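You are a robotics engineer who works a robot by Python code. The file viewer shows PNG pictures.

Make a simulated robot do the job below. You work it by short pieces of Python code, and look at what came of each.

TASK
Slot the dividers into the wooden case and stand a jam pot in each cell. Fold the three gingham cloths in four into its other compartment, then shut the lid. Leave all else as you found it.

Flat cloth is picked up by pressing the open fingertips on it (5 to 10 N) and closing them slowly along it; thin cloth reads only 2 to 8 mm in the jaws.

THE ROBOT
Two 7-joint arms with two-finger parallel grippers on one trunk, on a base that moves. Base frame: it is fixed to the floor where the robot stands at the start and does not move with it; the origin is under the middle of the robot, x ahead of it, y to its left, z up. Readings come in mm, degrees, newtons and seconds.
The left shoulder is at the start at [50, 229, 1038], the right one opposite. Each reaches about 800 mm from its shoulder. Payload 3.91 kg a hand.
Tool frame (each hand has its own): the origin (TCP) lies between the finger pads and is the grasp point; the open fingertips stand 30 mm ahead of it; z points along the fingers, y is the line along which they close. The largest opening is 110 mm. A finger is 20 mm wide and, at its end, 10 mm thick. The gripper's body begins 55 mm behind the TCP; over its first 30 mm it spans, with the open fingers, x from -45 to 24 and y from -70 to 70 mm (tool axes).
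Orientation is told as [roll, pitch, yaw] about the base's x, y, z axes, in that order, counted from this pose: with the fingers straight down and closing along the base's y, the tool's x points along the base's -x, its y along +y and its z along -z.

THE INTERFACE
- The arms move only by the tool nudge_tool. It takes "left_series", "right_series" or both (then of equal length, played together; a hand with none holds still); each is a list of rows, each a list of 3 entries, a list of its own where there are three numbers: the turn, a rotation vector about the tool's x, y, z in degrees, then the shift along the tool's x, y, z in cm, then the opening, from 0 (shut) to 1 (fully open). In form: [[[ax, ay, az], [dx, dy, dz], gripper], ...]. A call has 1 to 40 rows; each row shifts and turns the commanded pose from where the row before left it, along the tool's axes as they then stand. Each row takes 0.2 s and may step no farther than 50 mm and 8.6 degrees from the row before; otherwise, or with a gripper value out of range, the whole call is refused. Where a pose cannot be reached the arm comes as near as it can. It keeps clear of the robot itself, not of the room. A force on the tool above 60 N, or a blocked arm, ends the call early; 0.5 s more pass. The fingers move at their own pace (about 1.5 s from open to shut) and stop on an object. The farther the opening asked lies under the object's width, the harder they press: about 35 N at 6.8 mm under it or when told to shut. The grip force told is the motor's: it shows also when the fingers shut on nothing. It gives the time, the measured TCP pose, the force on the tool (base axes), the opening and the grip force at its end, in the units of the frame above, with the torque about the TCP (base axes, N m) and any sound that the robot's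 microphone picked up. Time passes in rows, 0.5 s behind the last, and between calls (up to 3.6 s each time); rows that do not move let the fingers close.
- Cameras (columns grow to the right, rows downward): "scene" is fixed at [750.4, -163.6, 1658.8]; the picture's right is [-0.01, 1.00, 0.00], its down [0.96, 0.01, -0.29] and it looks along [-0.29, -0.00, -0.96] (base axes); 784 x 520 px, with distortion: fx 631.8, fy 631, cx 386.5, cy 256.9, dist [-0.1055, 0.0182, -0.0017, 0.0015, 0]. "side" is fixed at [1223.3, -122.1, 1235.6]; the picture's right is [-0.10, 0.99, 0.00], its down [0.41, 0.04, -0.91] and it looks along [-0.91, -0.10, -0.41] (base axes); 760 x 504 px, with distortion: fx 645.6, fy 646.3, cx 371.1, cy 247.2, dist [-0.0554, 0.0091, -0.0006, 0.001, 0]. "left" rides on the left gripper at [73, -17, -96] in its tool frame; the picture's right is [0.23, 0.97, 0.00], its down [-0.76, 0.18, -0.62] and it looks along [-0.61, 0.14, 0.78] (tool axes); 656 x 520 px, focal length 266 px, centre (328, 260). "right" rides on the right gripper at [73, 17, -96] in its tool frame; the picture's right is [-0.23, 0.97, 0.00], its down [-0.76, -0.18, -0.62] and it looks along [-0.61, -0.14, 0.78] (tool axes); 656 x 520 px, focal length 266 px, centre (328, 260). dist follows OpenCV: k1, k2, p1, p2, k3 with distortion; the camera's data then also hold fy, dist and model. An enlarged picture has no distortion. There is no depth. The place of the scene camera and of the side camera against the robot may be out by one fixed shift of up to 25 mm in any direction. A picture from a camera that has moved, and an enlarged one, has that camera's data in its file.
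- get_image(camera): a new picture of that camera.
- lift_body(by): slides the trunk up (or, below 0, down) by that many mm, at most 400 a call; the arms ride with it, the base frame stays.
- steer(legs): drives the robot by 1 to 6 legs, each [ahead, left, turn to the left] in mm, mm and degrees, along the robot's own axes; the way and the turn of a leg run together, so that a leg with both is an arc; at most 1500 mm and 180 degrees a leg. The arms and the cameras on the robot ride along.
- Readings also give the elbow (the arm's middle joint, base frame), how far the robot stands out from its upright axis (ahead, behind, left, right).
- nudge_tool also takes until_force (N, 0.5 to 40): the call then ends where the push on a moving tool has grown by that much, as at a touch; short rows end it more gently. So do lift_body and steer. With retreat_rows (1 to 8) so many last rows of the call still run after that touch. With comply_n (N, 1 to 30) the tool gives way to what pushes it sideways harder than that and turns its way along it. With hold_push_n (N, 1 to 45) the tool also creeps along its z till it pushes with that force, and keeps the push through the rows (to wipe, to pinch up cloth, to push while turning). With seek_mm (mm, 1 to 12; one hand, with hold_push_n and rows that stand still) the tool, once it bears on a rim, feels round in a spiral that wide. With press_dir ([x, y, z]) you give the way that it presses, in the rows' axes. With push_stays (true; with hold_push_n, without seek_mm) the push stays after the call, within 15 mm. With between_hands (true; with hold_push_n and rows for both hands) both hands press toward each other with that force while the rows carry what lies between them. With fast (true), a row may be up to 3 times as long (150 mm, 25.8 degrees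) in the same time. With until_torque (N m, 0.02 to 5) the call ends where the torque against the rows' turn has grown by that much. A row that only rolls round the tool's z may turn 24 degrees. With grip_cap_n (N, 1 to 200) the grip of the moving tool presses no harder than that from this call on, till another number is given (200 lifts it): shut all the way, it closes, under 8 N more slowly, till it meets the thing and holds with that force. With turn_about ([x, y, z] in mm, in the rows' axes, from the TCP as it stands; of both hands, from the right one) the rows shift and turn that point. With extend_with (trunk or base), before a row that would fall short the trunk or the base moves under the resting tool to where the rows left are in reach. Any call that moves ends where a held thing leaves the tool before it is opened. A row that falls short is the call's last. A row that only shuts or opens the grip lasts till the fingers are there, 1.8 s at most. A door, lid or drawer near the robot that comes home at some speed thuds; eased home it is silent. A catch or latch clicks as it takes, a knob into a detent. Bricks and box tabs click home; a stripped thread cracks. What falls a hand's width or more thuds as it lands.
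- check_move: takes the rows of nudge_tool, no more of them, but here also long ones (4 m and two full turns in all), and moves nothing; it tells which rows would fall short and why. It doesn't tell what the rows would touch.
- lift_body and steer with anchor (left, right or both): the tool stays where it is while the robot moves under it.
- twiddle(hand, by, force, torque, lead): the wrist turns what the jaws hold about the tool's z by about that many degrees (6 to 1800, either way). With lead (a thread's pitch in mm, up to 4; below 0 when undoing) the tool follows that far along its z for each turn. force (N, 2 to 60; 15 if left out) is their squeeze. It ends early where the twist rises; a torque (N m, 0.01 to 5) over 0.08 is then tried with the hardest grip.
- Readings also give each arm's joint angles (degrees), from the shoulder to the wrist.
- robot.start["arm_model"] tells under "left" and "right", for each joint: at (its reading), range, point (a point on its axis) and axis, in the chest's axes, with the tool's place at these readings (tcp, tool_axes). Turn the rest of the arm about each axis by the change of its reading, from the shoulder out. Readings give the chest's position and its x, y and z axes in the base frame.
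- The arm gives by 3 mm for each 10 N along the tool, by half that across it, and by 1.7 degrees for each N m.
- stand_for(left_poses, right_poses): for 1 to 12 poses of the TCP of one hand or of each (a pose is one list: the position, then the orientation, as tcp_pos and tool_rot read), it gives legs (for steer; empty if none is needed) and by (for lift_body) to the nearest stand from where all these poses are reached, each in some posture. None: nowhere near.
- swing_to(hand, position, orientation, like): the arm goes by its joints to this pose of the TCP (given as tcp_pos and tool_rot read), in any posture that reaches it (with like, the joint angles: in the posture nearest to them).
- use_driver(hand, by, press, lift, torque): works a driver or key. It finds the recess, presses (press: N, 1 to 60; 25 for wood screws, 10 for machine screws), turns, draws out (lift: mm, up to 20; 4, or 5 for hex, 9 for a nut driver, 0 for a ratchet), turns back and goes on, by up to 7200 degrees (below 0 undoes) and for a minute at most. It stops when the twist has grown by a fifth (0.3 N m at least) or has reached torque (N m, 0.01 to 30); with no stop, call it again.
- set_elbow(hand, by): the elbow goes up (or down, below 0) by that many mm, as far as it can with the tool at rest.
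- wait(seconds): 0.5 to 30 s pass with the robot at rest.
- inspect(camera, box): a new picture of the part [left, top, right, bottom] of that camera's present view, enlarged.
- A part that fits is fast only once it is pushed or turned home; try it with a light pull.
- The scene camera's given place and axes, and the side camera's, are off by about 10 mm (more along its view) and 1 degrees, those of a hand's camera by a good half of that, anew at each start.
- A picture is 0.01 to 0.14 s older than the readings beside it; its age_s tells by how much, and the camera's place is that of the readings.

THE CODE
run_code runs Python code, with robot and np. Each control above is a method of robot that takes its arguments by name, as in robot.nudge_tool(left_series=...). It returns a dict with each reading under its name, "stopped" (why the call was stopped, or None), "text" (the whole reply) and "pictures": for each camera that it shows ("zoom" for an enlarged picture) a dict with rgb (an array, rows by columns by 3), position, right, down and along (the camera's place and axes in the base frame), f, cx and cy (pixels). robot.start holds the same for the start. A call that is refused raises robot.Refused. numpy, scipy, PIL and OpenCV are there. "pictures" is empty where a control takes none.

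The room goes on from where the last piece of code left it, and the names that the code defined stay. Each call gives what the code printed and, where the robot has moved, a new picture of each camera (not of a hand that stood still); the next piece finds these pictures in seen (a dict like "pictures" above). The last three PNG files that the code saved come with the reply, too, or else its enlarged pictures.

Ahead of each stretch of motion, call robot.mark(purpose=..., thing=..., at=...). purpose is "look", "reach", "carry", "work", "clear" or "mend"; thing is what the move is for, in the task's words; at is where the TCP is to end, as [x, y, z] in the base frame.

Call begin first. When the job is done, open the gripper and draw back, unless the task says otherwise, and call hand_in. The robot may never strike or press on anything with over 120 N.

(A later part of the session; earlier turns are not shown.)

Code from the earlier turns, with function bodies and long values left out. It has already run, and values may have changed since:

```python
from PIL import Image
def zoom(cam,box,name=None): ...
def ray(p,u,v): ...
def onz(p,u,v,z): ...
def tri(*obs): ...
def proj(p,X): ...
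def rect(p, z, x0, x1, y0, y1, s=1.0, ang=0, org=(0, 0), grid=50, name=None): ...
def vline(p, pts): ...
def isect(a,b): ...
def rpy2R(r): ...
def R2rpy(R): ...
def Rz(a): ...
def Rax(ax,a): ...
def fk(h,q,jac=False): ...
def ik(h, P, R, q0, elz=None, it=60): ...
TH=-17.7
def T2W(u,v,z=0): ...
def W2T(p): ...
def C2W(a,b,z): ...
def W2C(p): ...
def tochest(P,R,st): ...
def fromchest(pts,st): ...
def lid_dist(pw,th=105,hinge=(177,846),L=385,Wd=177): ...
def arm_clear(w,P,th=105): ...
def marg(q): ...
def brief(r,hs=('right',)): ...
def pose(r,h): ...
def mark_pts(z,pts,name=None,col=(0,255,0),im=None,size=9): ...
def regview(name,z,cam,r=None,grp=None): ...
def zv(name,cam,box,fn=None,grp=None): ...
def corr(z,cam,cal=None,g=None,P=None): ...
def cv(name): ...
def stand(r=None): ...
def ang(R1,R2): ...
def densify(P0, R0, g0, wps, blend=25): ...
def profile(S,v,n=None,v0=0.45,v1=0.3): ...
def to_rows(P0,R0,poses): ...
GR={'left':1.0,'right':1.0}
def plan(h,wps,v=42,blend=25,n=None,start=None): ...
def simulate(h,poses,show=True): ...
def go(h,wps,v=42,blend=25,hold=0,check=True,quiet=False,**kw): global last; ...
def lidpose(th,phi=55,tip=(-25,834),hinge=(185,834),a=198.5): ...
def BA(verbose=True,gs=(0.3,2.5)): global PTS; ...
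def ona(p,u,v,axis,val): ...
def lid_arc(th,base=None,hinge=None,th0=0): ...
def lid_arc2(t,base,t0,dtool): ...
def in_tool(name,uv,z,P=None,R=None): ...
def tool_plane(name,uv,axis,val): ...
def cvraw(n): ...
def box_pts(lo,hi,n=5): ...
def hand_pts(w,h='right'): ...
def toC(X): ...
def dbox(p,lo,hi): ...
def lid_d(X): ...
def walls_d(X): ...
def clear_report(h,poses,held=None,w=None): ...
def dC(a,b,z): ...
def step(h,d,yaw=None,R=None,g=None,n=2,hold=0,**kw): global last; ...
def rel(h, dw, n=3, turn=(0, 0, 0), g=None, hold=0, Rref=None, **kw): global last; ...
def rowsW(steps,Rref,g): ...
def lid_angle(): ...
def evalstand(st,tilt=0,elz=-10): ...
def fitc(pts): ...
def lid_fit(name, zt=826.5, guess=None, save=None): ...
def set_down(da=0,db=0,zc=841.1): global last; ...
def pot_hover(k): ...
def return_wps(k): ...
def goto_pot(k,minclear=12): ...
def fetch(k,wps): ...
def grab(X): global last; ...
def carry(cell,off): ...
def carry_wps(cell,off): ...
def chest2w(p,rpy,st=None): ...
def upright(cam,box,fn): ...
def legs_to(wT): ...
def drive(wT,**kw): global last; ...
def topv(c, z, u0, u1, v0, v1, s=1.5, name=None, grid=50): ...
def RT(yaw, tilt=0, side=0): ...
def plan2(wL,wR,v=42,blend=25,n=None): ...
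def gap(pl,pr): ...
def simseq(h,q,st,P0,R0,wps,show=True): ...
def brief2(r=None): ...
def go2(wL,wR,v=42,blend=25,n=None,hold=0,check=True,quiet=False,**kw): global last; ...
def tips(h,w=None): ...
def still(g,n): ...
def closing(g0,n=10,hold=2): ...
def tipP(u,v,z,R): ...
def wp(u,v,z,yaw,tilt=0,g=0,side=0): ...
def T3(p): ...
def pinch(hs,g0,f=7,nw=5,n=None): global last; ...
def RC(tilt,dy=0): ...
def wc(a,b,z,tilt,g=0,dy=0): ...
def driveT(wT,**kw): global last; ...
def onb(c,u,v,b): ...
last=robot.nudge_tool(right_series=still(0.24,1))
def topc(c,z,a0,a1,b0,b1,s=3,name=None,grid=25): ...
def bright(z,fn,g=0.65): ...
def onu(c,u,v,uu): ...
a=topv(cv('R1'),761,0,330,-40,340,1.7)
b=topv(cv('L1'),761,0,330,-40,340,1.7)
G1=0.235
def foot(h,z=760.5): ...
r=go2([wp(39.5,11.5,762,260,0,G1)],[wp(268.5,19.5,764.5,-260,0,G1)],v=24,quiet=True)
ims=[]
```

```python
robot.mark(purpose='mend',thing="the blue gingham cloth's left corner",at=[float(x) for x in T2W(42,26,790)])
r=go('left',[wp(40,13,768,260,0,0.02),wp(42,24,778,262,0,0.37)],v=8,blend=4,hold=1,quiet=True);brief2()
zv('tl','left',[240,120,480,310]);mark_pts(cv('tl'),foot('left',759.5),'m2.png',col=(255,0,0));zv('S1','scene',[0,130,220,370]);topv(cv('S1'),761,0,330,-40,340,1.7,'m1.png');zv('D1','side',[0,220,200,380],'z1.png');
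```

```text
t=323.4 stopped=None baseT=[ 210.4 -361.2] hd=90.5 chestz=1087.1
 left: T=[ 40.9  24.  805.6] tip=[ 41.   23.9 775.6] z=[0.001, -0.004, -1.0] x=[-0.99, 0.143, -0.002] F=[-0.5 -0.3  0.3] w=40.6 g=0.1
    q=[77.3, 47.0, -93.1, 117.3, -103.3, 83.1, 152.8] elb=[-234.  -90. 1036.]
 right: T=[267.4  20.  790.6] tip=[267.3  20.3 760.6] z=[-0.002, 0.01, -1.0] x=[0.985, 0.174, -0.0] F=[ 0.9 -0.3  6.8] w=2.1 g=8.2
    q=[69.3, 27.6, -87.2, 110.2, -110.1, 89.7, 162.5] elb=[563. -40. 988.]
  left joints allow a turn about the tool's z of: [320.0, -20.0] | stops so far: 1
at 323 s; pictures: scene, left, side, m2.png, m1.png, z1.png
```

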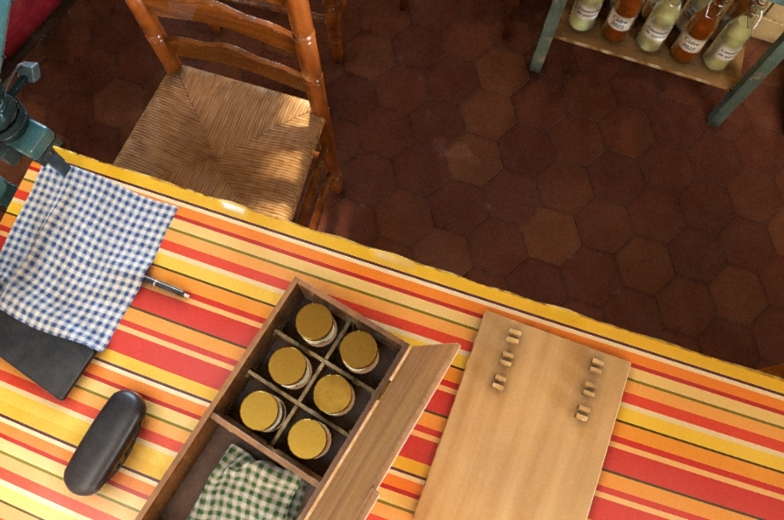

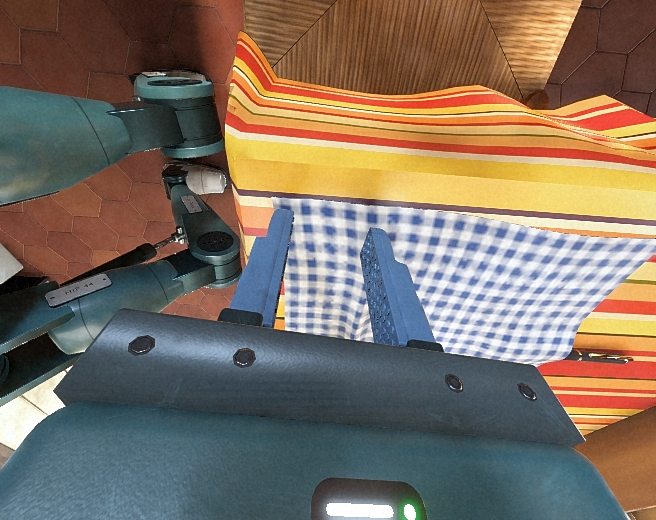

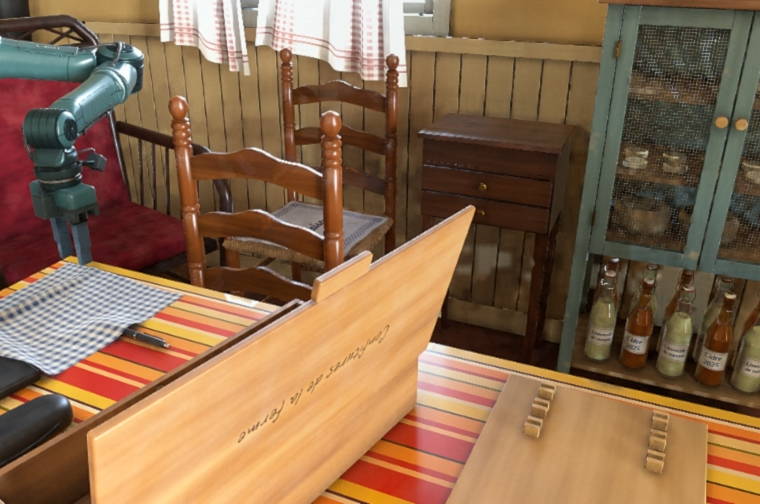

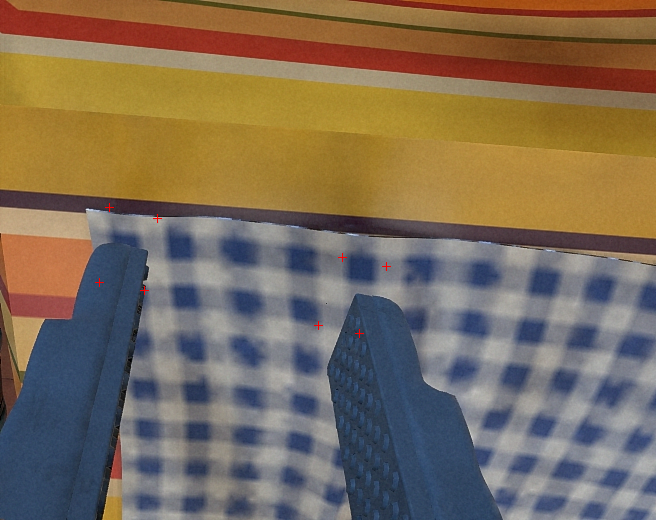

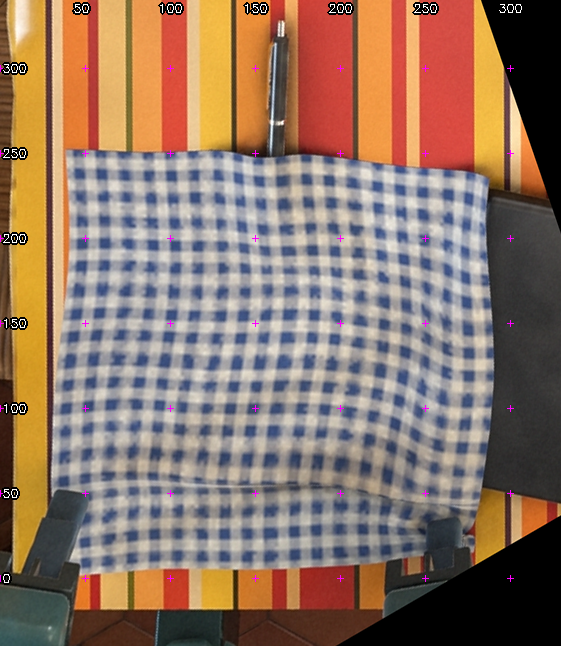

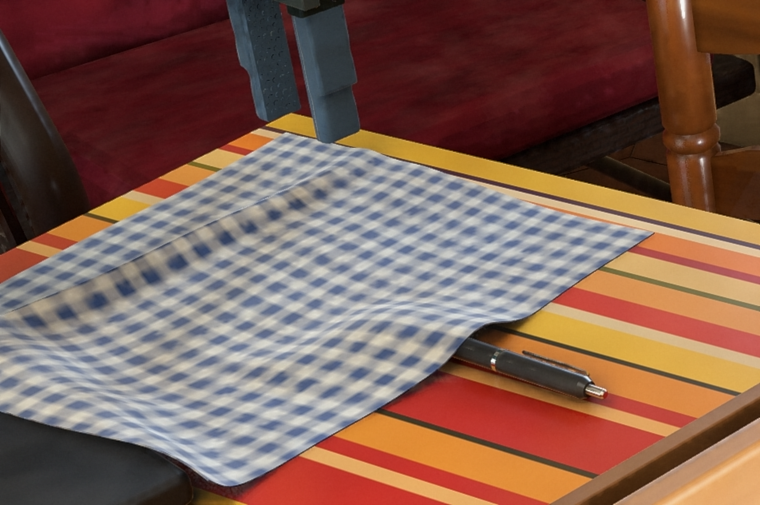

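```python
r=go('left',[wp(47,23,762,262,0,0.37)],v=16,quiet=True)
if r is not None and not r['stopped']: pinch(['left'],0.37,8,nw=5)
zv('tl','left',[240,130,460,300],'m2.png');zv('S1','scene',[0,130,220,370]);topv(cv('S1'),761,0,330,-40,340,1.7,'m1.png');
```

```text
t=329.0 stopped=None baseT=[ 210.4 -361.1] hd=90.5 chestz=1087.1
 left: T=[ 47.8  23.9 789.6] tip=[ 47.8  24.  759.6] z=[0.001, 0.005, -1.0] x=[-0.991, 0.132, 0.0] F=[-1.4  0.3  8.9] w=1.8 g=34.1
    q=[75.2, 45.5, -93.8, 116.3, -106.0, 81.8, 154.3] elb=[-229.  -87. 1027.]
 right: T=[267.4  19.9 790.6] tip=[267.3  20.2 760.6] z=[-0.002, 0.009, -1.0] x=[0.985, 0.174, -0.0] F=[0.4 1.3 6.6] w=2.1 g=8.6
    q=[69.3, 27.5, -87.2, 110.0, -110.0, 89.7, 162.4] elb=[562. -39. 988.]
  left joints allow a turn about the tool's z of: [330.0, -20.0] | stops so far: 1
at 329 s; pictures: scene, left, side, m2.png, m1.png
```

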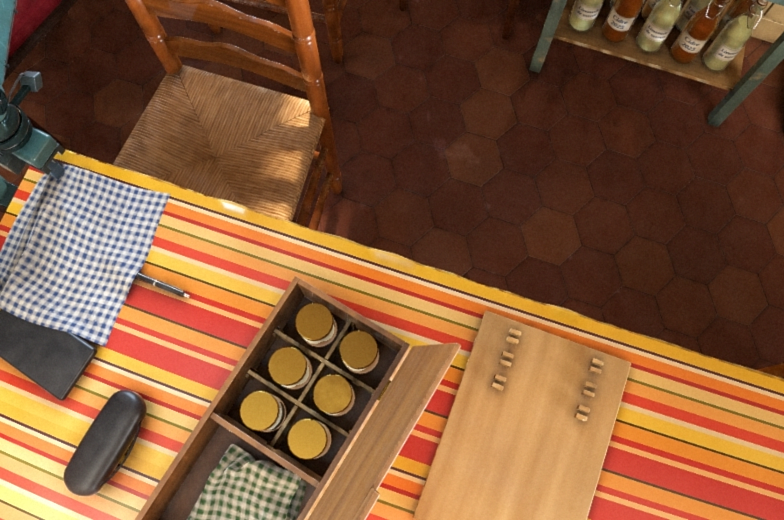

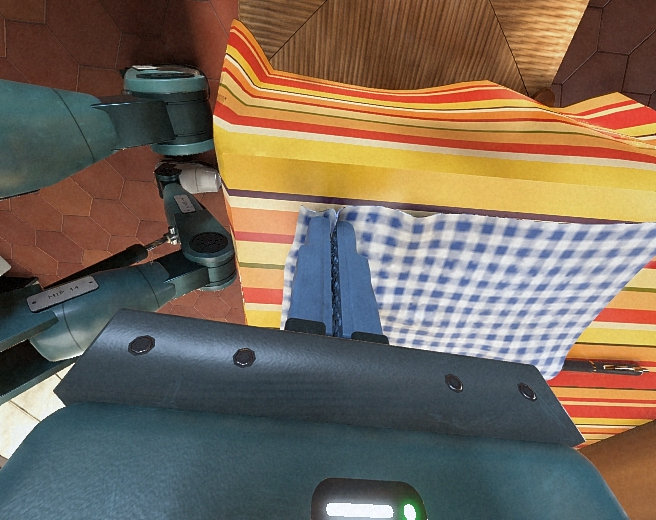

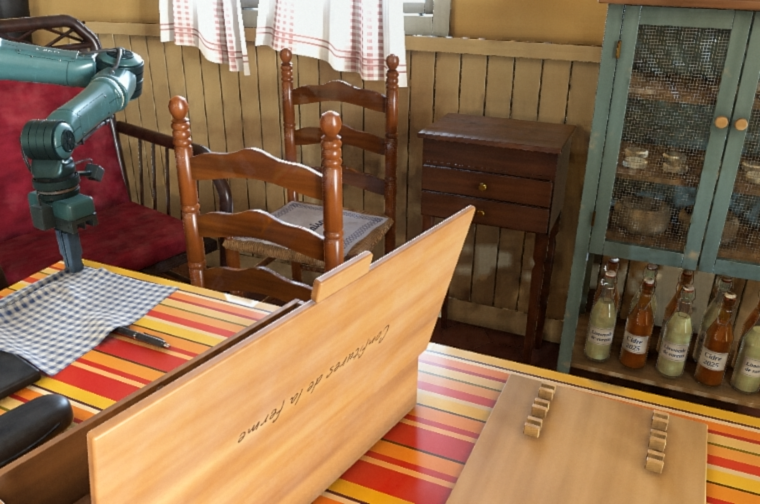

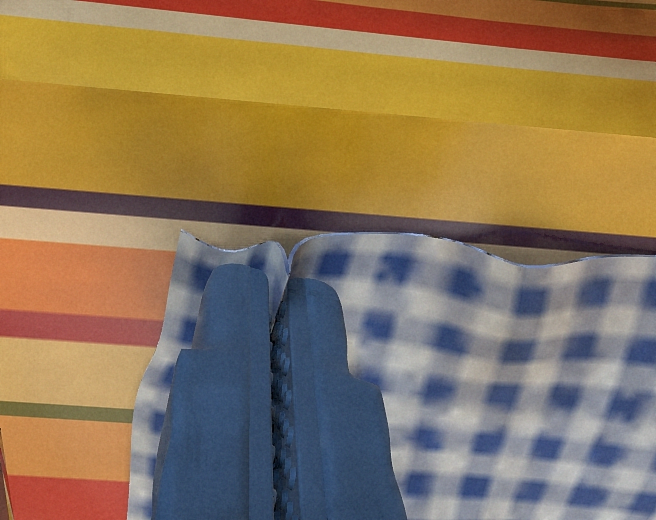

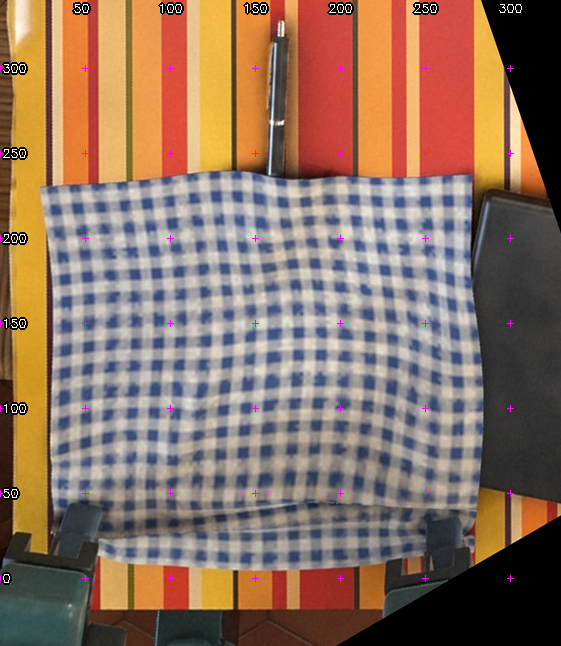

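```python
robot.mark(purpose='work',thing='the blue gingham cloth',at=[float(x) for x in T2W(265,212,808)])
wL=[wp(47,44,797,264,-3),wp(46,98,826,270,-10),wp(45,150,802,275,-17),wp(45,172,772,278,-20)]
wR=[wp(267,45,807,-263,-2),wp(266,114,842,-270,-7),wp(265,180,814,-276,-12),wp(265,205,779,-280,-14)]
r=go2(wL,wR,v=19,blend=30)
zv('S1','scene',[0,130,220,370]);topv(cv('S1'),761,0,330,-40,340,1.7,'m1.png');zv('D1','side',[0,220,200,380],'z1.png');
```

```text
t=332.6 stopped=None baseT=[ 210.4 -361.2] hd=90.5 chestz=1087.1
 left: T=[ 45.4 181.7 795.8] tip=[ 45.4 171.4 767.6] z=[0.0, -0.343, -0.939] x=[-0.991, -0.125, 0.045] F=[-0.2  0.2  0.6] w=1.8 g=34.9
    q=[78.3, 17.4, -89.5, 49.4, -86.0, 97.5, 129.5] elb=[ -95.  -14. 1026.]
 right: T=[265.6 211.8 803.9] tip=[265.7 204.4 774.8] z=[0.005, -0.246, -0.969] x=[0.985, -0.167, 0.047] F=[0.1 0.  0.2] w=1.8 g=8.1
    q=[77.9, -1.7, -81.8, 30.4, -96.1, 96.0, 132.3] elb=[ 407.   -3. 1025.]
  left joints allow a turn about the tool's z of: [300.0, -40.0] | right joints allow a turn about the tool's z of: [40.0, -300.0] | stops so far: 1
at 333 s; pictures: scene, right, left, side, m1.png, z1.png
```

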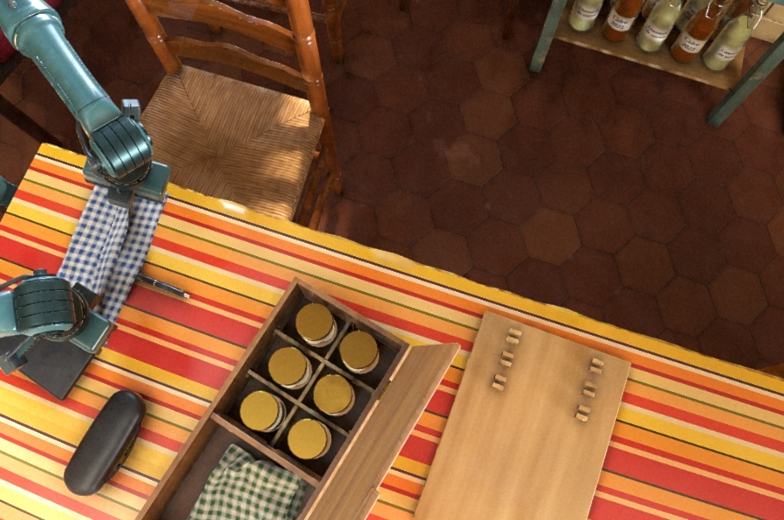

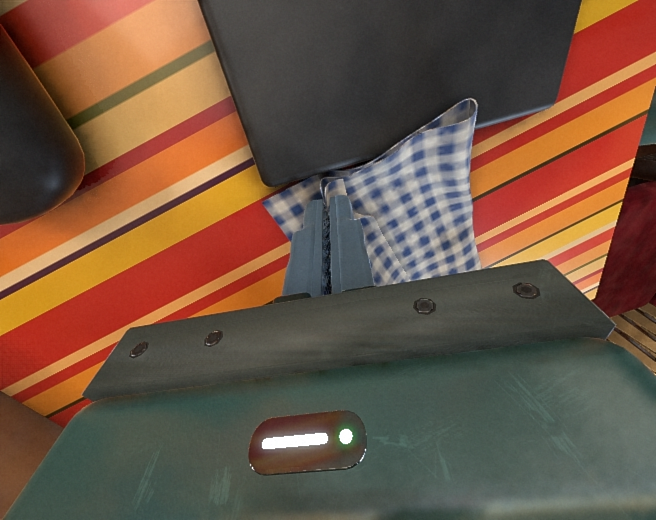

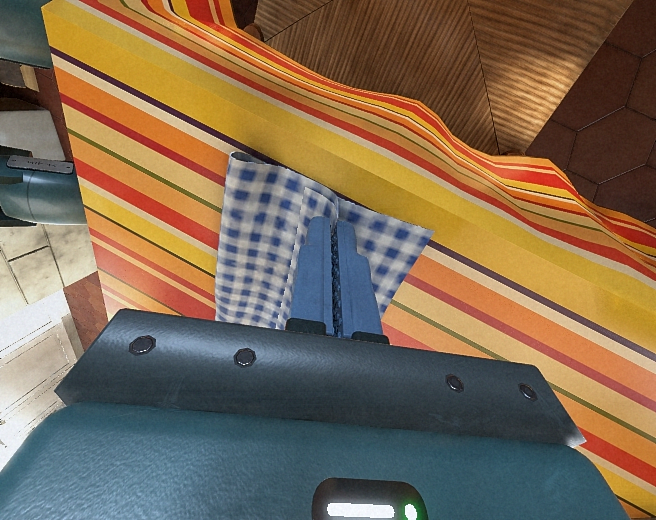

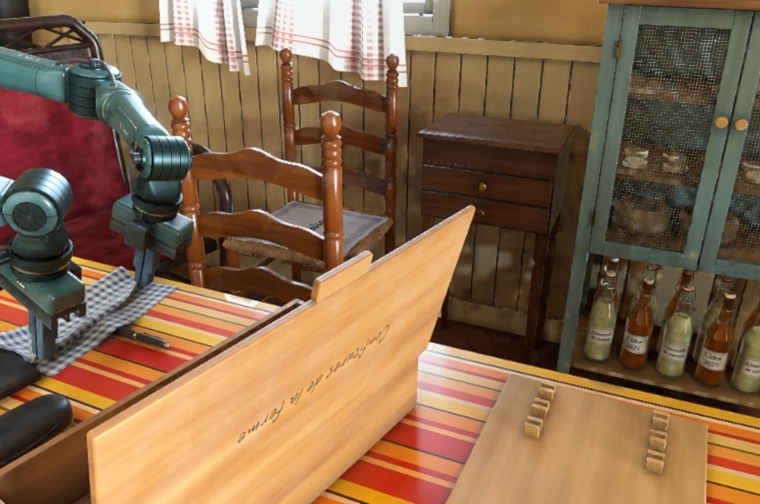

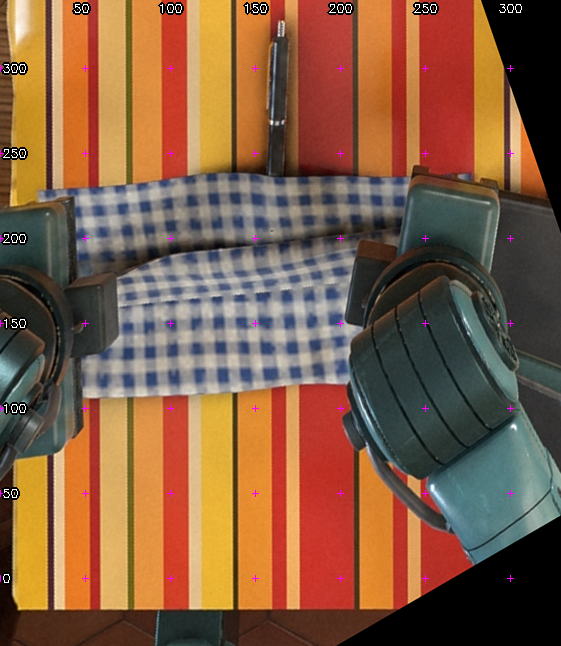

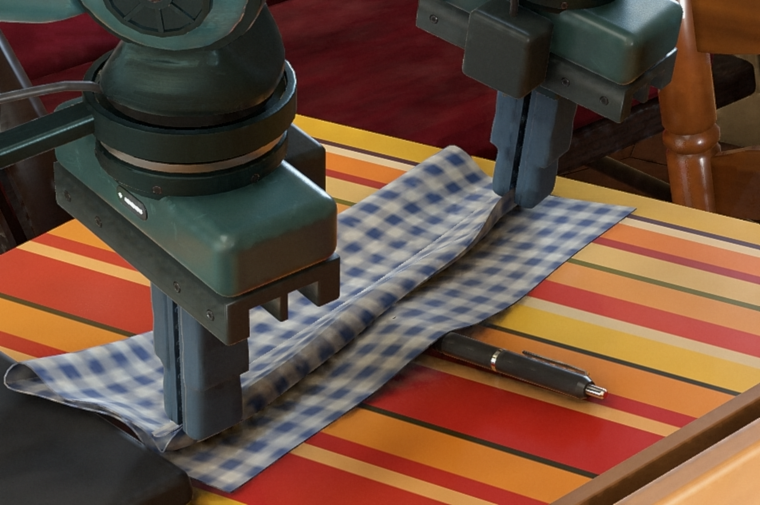

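```python
robot.mark(purpose='clear',thing='the blue gingham cloth',at=[float(x) for x in T2W(265,205,850)])
r=go2([wp(45,174,776,278,-20,0.13),wp(45,178,782,278,-20,0.26),wp(45,183,815,276,-14,0.3)],[wp(265,207,782,-280,-14,0.13),wp(265,210,787,-280,-14,0.26),wp(265,208,820,-277,-8,0.3)],n=7,v=12,blend=3)
zv('S1','scene',[0,130,220,370]);topv(cv('S1'),761,0,330,-40,340,1.7,'m1.png');zv('D1','side',[0,220,200,380],'z1.png');
```

```text
t=334.5 stopped=None baseT=[ 210.4 -361.2] hd=90.5 chestz=1087.1
 left: T=[ 45.3 190.6 844. ] tip=[ 45.3 183.  815. ] z=[0.001, -0.252, -0.968] x=[-0.994, -0.106, 0.026] F=[-0.3 -0.1  0.3] w=33.9 g=0.1
    q=[82.9, 21.1, -88.1, 57.3, -86.6, 97.6, 132.5] elb=[-115.  -16. 1051.]
 right: T=[265.  212.6 849.3] tip=[264.9 208.4 819.6] z=[-0.004, -0.142, -0.99] x=[0.992, -0.125, 0.014] F=[ 0.4  0.2 -0.6] w=32.5 g=0.1
    q=[81.0, 5.8, -80.8, 47.4, -96.6, 95.9, 138.8] elb=[ 448.    1. 1042.]
  left joints allow a turn about the tool's z of: [300.0, -40.0] | right joints allow a turn about the tool's z of: [30.0, -310.0] | stops so far: 1
at 334 s; pictures: scene, right, left, side, m1.png, z1.png
```

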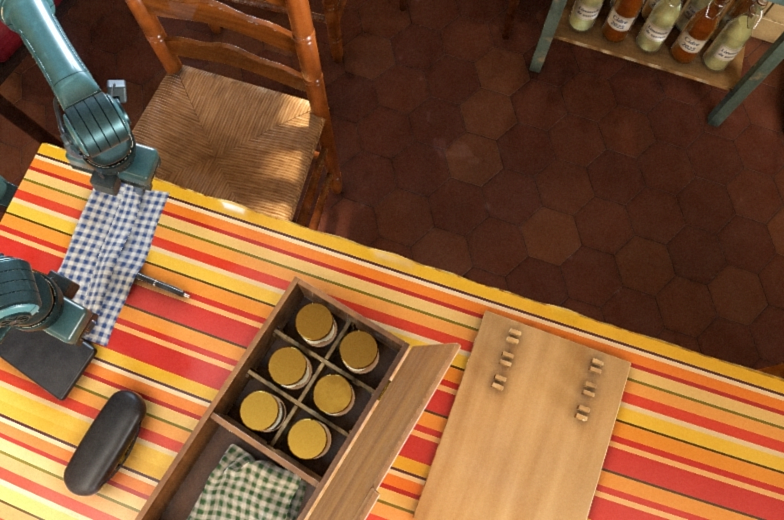

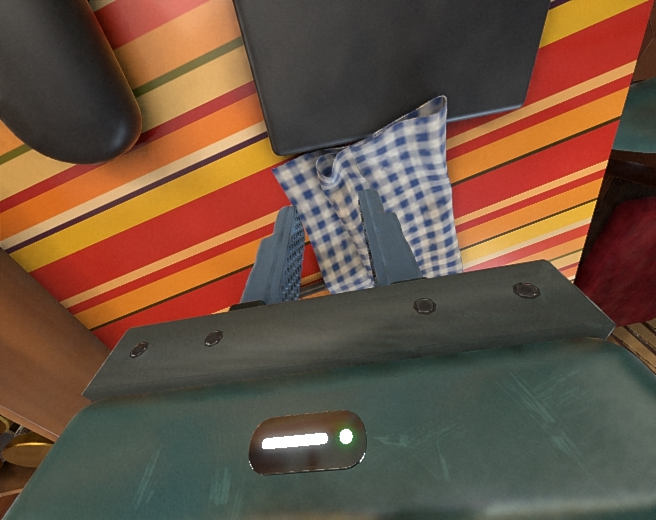

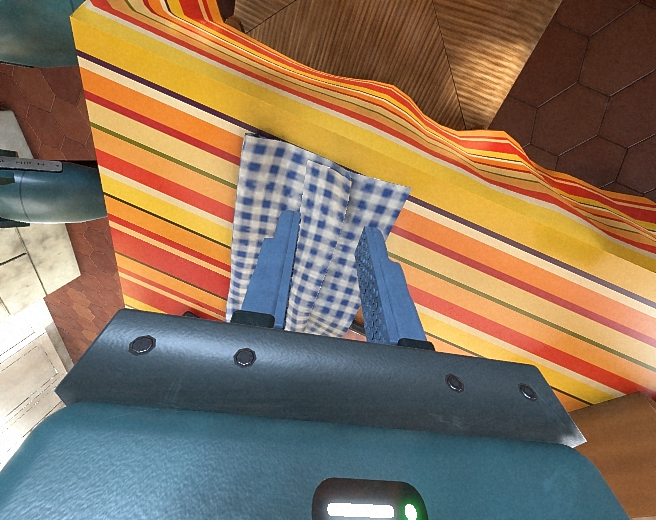

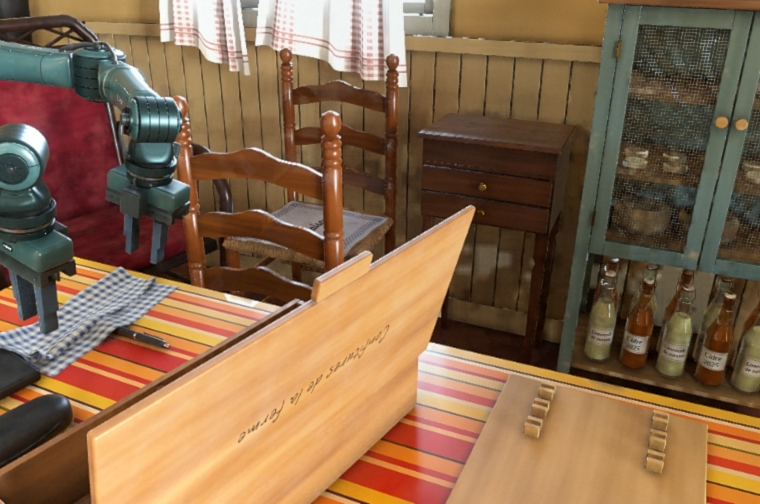

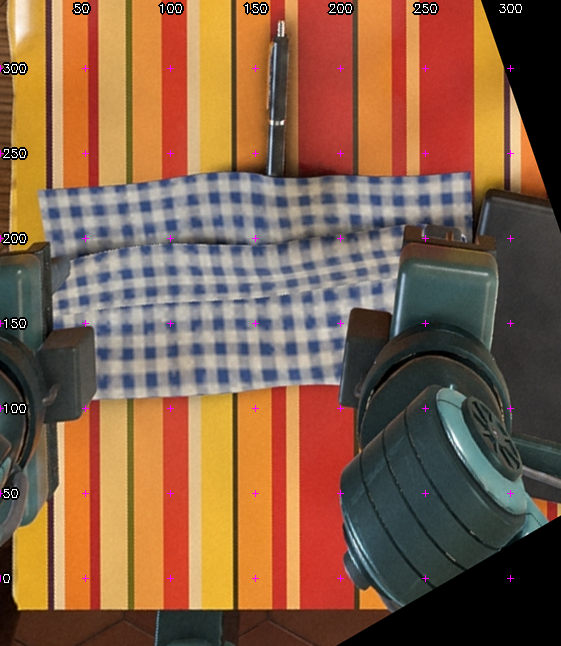

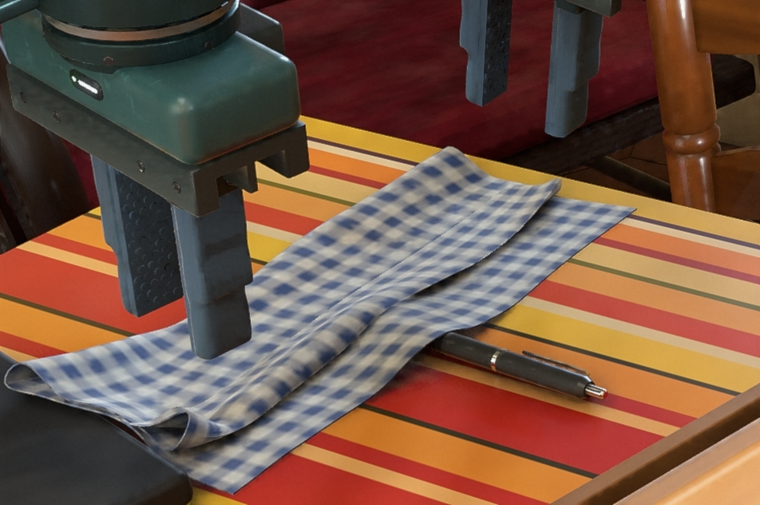

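```python
zv('R1','right',[250,70,490,300],'z2.png');zv('L1','left',[200,110,440,340],'z1.png')
a=topv(cv('R1'),764,130,310,70,260,3,grid=25);b=topv(cv('L1'),763,0,180,70,260,3,grid=25)
Image.fromarray(np.hstack([b,a])).save('m1.png')
```

```text
at 334 s; pictures: z2.png, z1.png, m1.png
```

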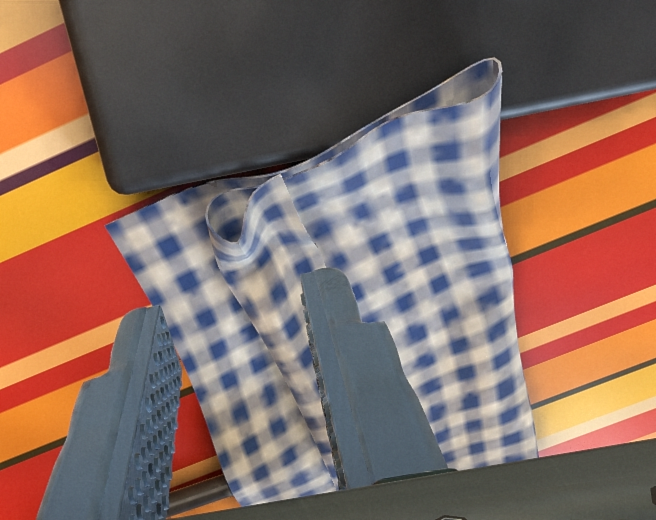

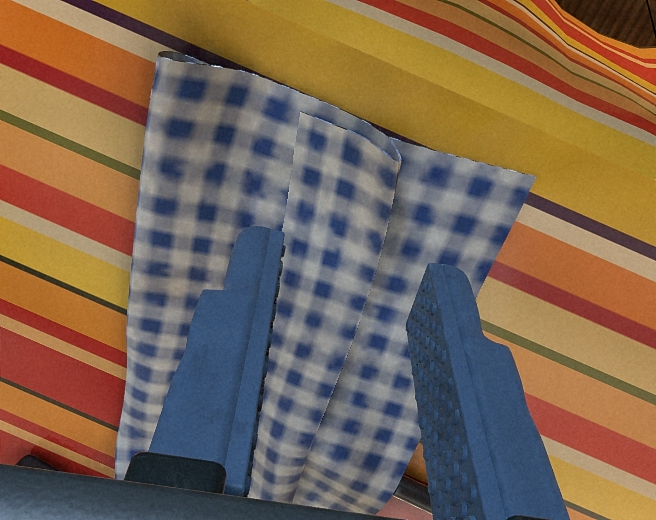

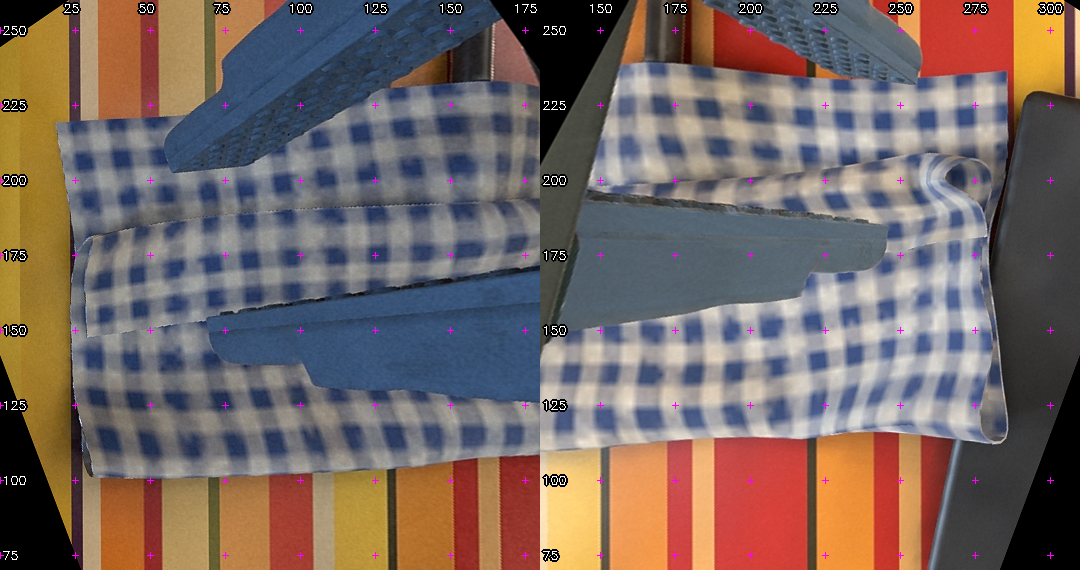

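```python
robot.mark(purpose='mend',thing="the blue gingham cloth's turned-back hem",at=[float(x) for x in T2W(228,185,792)])
G2=0.345
r=go2([wp(62,137,790,270,0,G2),wp(62,135,768,270,1.1,G2)],[wp(230,160,795,-270,0,G2),wp(228,157,770,-270,1.1,G2)],v=22,blend=12,hold=2,quiet=True)
M0={h:Rz(-TH)@last[h+'_moment'] for h in ('left','right')};F0={h:Rz(-TH)@last[h+'_force'] for h in ('left','right')};brief2();print(M0)
last=robot.nudge_tool(left_series=still(G2,7),right_series=still(G2,7),hold_push_n=12);brief2()
print({h:Rz(-TH)@last[h+'_moment']-M0[h] for h in ('left','right')})
ims=[zv('t'+h,h,[220,110,440,290])['rgb'] for h in ('left','right')];Image.fromarray(np.hstack(ims)).save('m2.png')
```

```text
t=336.4 stopped=None baseT=[ 210.4 -361.1] hd=90.5 chestz=1087.1
 left: T=[ 61.1 134.6 797.3] tip=[ 60.9 135.3 767.3] z=[-0.005, 0.021, -1.0] x=[-1.0, 0.003, 0.005] F=[-0.5 -0.4  0.2] w=36.8 g=0.1
    q=[78.2, 33.7, -91.5, 90.4, -101.1, 81.7, 147.1] elb=[-176.  -47. 1032.]
 right: T=[227.8 155.8 799.9] tip=[227.8 156.3 769.9] z=[-0.002, 0.016, -1.0] x=[1.0, 0.002, -0.002] F=[ 0.4 -0.3 -0.3] w=38.8 g=0.2
    q=[75.0, 12.0, -85.3, 73.0, -105.2, 86.6, 151.1] elb=[ 481.   -9. 1009.]
  left joints allow a turn about the tool's z of: [320.0, -20.0] | right joints allow a turn about the tool's z of: [20.0, -320.0] | stops so far: 1
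{'left': array([ 0.046, -0.08 ,  0.   ]), 'right': array([0.023, 0.06 , 0.   ])}
t=338.6 stopped=None baseT=[ 210.4 -361.2] hd=90.5 chestz=1087.2
 left: T=[ 61.3 134.8 789.4] tip=[ 61.2 135.3 759.4] z=[-0.005, 0.017, -1.0] x=[-1.0, 0.002, 0.005] F=[-1.8 -1.3 11. ] w=37.1 g=0.3
    q=[77.3, 33.2, -91.7, 89.2, -101.5, 81.0, 146.6] elb=[-174.  -46. 1027.]
 right: T=[227.5 155.8 790.5] tip=[227.4 156.4 760.5] z=[-0.002, 0.017, -1.0] x=[1.0, 0.007, -0.002] F=[ 0.5 -0.9 10.5] w=36.0 g=1.4
    q=[74.2, 11.5, -85.7, 71.9, -105.8, 85.7, 150.3] elb=[ 479.  -10. 1005.]
  left joints allow a turn about the tool's z of: [320.0, -20.0] | right joints allow a turn about the tool's z of: [20.0, -320.0] | stops so far: 1
{'left': array([-0.271,  0.092, -0.03 ]), 'right': array([-0.212,  0.006,  0.   ])}
at 339 s; pictures: scene, right, left, side, m2.png
```

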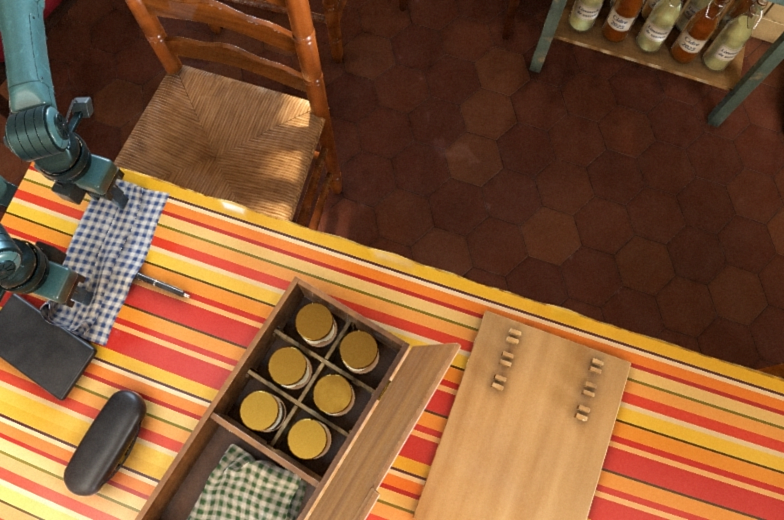

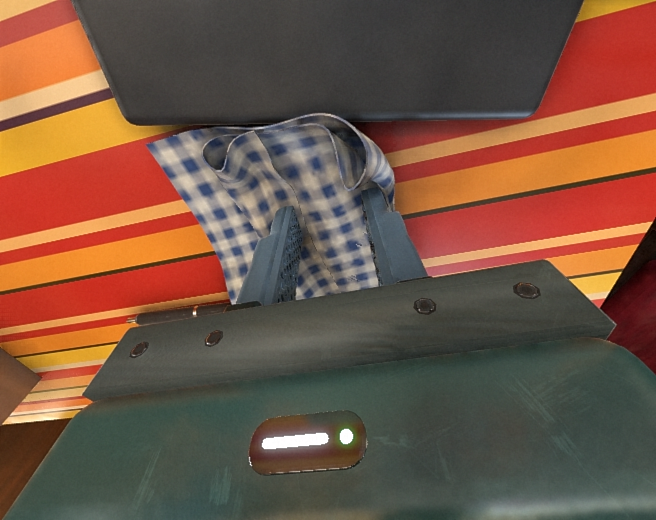

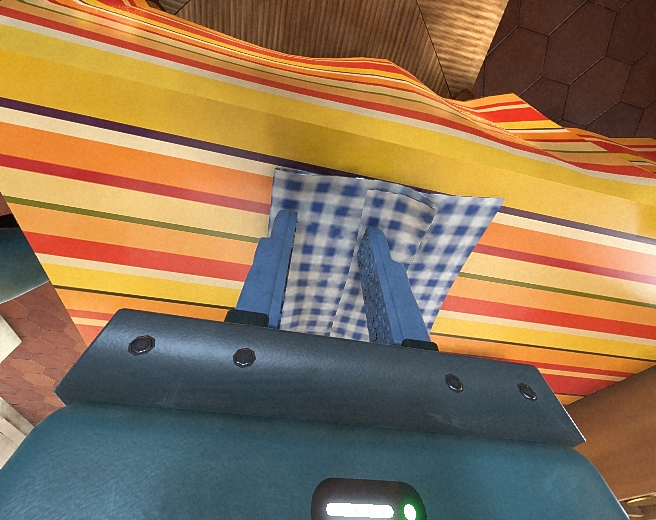

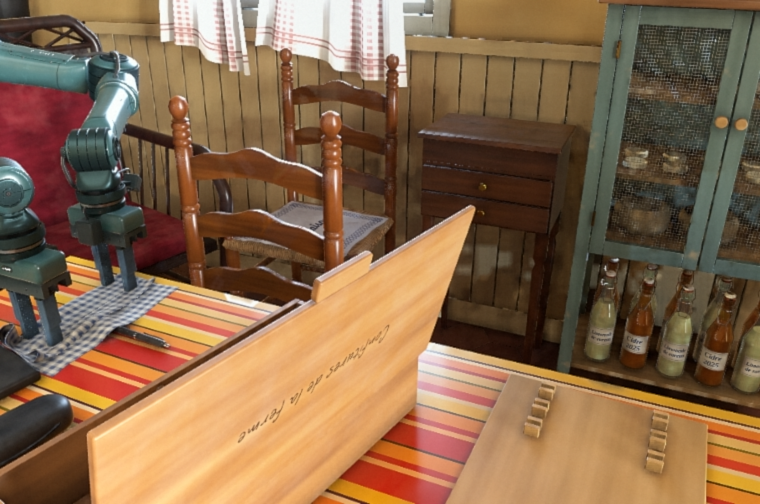

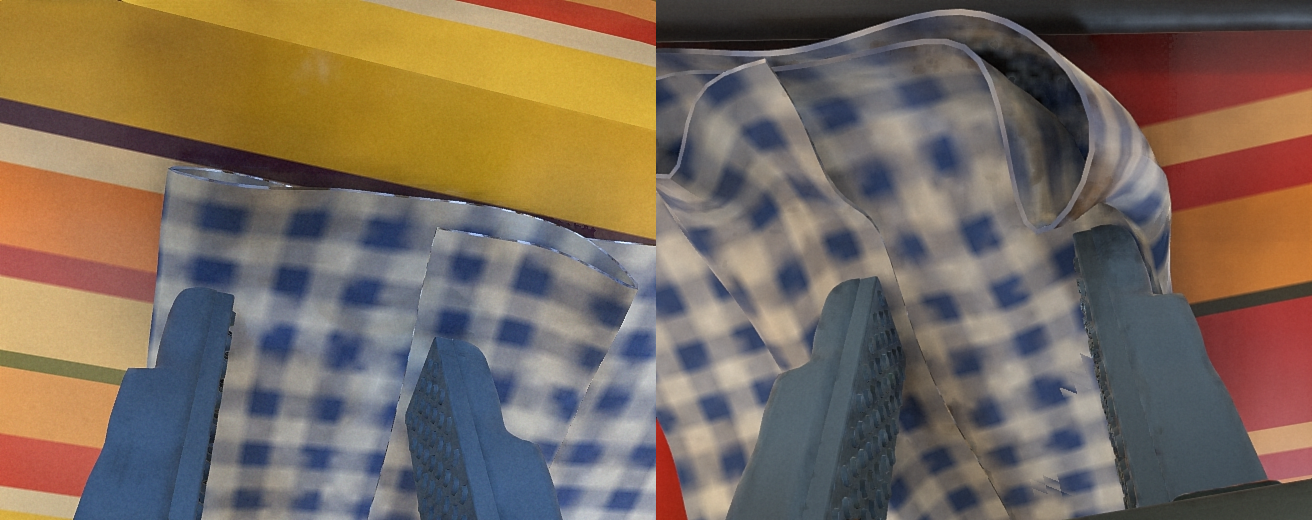

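```python
def spread(g0,dw,n,f=8,turn=0):
    global last
    S={}
    for h in ('left','right'):
        R=pose(last,h)[1];d=R.T@(Rz(TH)@np.array([0,dw/2/n,0]))/10
        tv=R.T@(Rz(TH)@np.array([turn/n,0,0]))
        S[h+'_series']=[[[float(x) for x in tv],[float(x) for x in d],float(g0+dw/110*(i+1)/n)] for i in range(n)];GR[h]=g0+dw/110
    last=robot.nudge_tool(**S,hold_push_n=f);brief2();print({h:Rz(-TH)@last[h+'_moment']-M0[h] for h in ('left','right')})
spread(G2,36,7,f=9,turn=-0.5)
ims=[zv('t'+h,h,[200,100,480,320])['rgb'] for h in ('left','right')];Image.fromarray(np.hstack(ims)).save('m2.png')
zv('S1','scene',[0,130,220,370]);topv(cv('S1'),761,0,330,40,340,2,'m1.png');zv('D1','side',[0,220,200,380],'z1.png');
```

```text
t=340.8 stopped=None baseT=[ 210.4 -361.1] hd=90.5 chestz=1087.2
 left: T=[ 61.3 153.  789.3] tip=[ 61.2 153.4 759.3] z=[-0.002, 0.014, -1.0] x=[-1.0, -0.0, 0.002] F=[-0.4 -0.2  7.6] w=73.8 g=0.0
    q=[77.5, 31.1, -91.1, 84.0, -100.6, 81.1, 143.4] elb=[-164.  -41. 1027.]
 right: T=[227.2 173.8 790.6] tip=[227.2 174.1 760.6] z=[-0.0, 0.009, -1.0] x=[1.0, 0.007, -0.0] F=[ 0.7 -2.5  9. ] w=73.8 g=0.0
    q=[74.7, 9.2, -85.3, 65.5, -105.0, 85.5, 146.2] elb=[ 466.   -8. 1007.]
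  left joints allow a turn about the tool's z of: [310.0, -30.0] | right joints allow a turn about the tool's z of: [30.0, -320.0] | stops so far: 1
{'left': array([-0.322,  0.055,  0.   ]), 'right': array([-0.209, -0.004, -0.01 ])}
at 341 s; pictures: scene, right, left, side, m2.png, m1.png, z1.png
```

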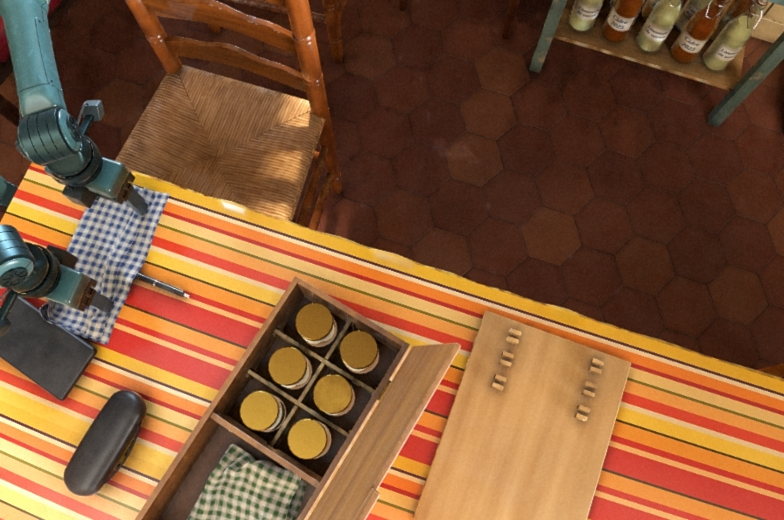

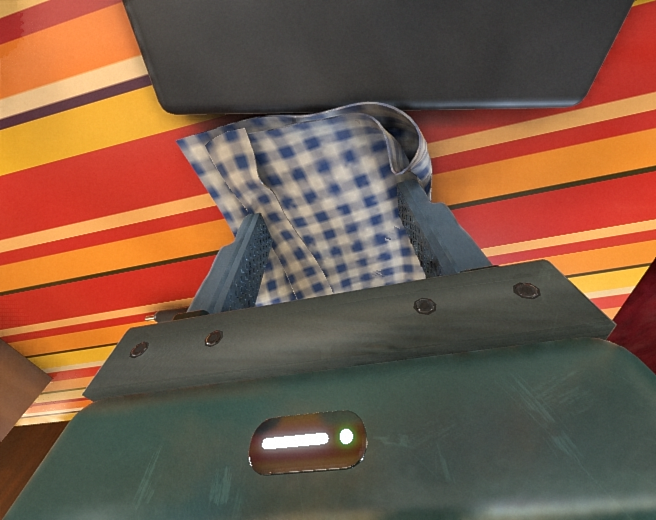

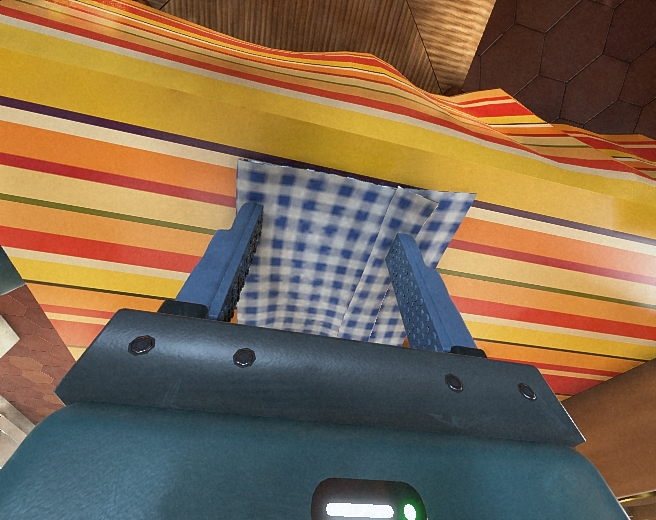

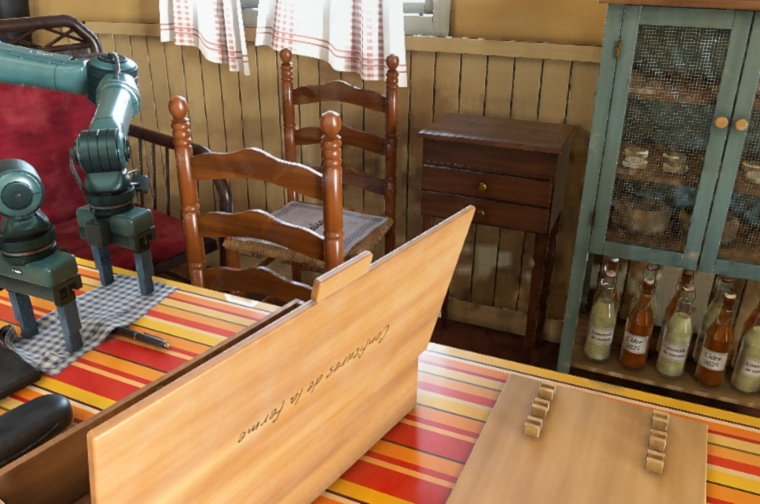

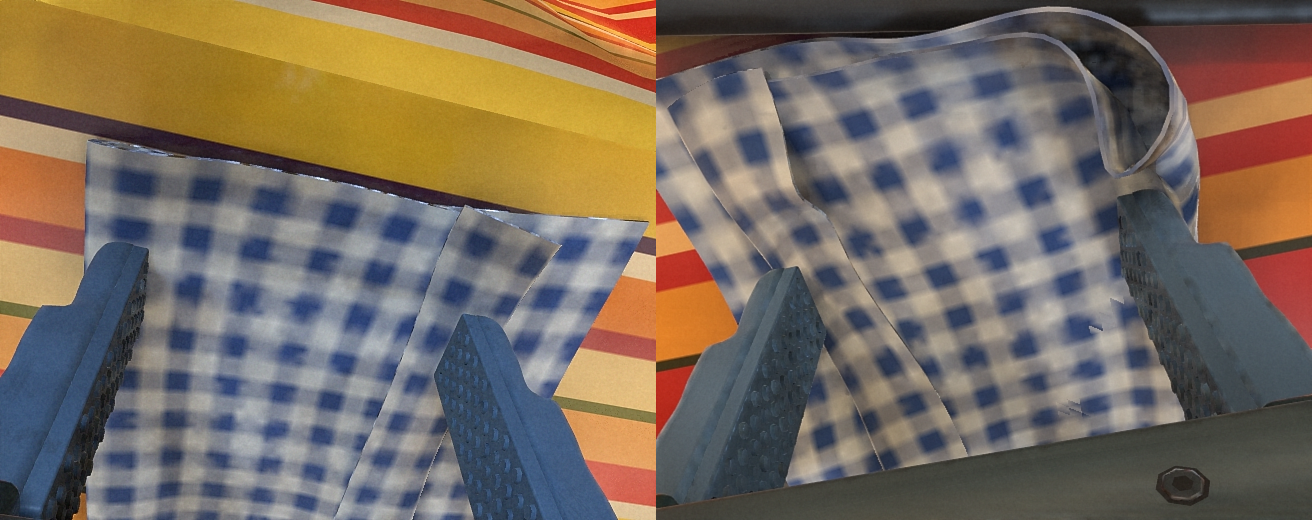

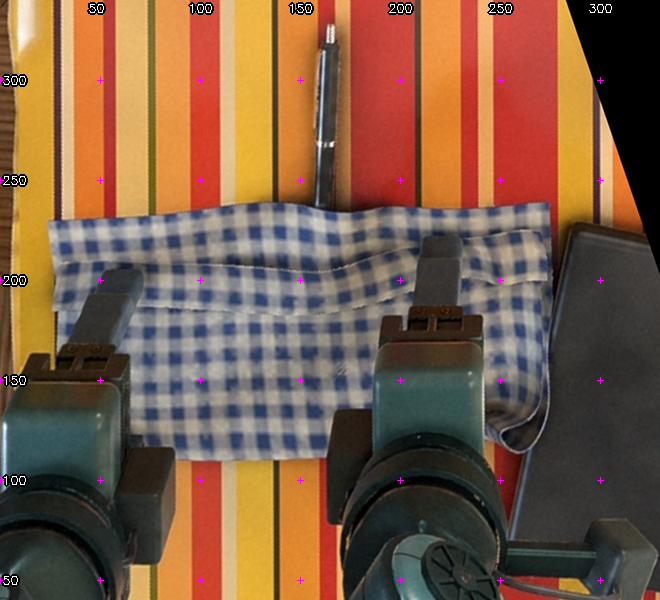

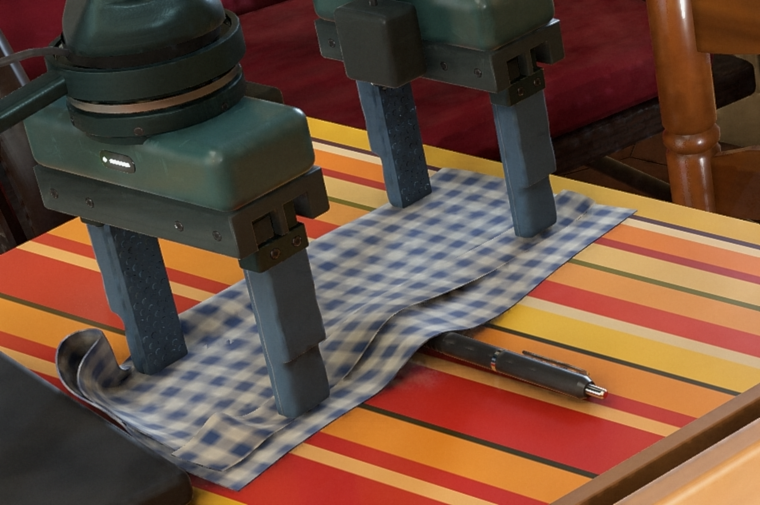

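```python
spread(GR['left'],32,6,f=7,turn=0)
ims=[zv('t'+h,h,[180,90,500,340])['rgb'] for h in ('left','right')];Image.fromarray(np.hstack(ims)).save('m2.png')
zv('S1','scene',[0,130,220,370]);topv(cv('S1'),761,0,330,40,340,2,'m1.png');zv('D1','side',[0,220,200,380],'z1.png');
```

```text
t=342.5 stopped=None baseT=[ 210.4 -361.2] hd=90.5 chestz=1087.2
 left: T=[ 61.7 168.1 789.5] tip=[ 61.6 168.3 759.5] z=[-0.005, 0.007, -1.0] x=[-1.0, 0.007, 0.005] F=[-0.3 -1.8  5.8] w=106.0 g=1.1
    q=[77.7, 28.9, -90.8, 79.1, -99.8, 81.3, 140.3] elb=[-154.  -35. 1027.]
 right: T=[227.1 189.  790.2] tip=[227.1 189.  760.2] z=[0.002, 0.002, -1.0] x=[1.0, 0.007, 0.002] F=[ 1.1 -1.8  6.7] w=105.7 g=1.3
    q=[75.1, 6.8, -85.0, 59.4, -104.4, 85.3, 142.5] elb=[ 453.   -7. 1009.]
  left joints allow a turn about the tool's z of: [310.0, -30.0] | right joints allow a turn about the tool's z of: [30.0, -310.0] | stops so far: 1
{'left': array([-0.357,  0.033,  0.01 ]), 'right': array([-0.497, -0.022,  0.02 ])}
at 342 s; pictures: scene, right, left, side, m2.png, m1.png, z1.png
```

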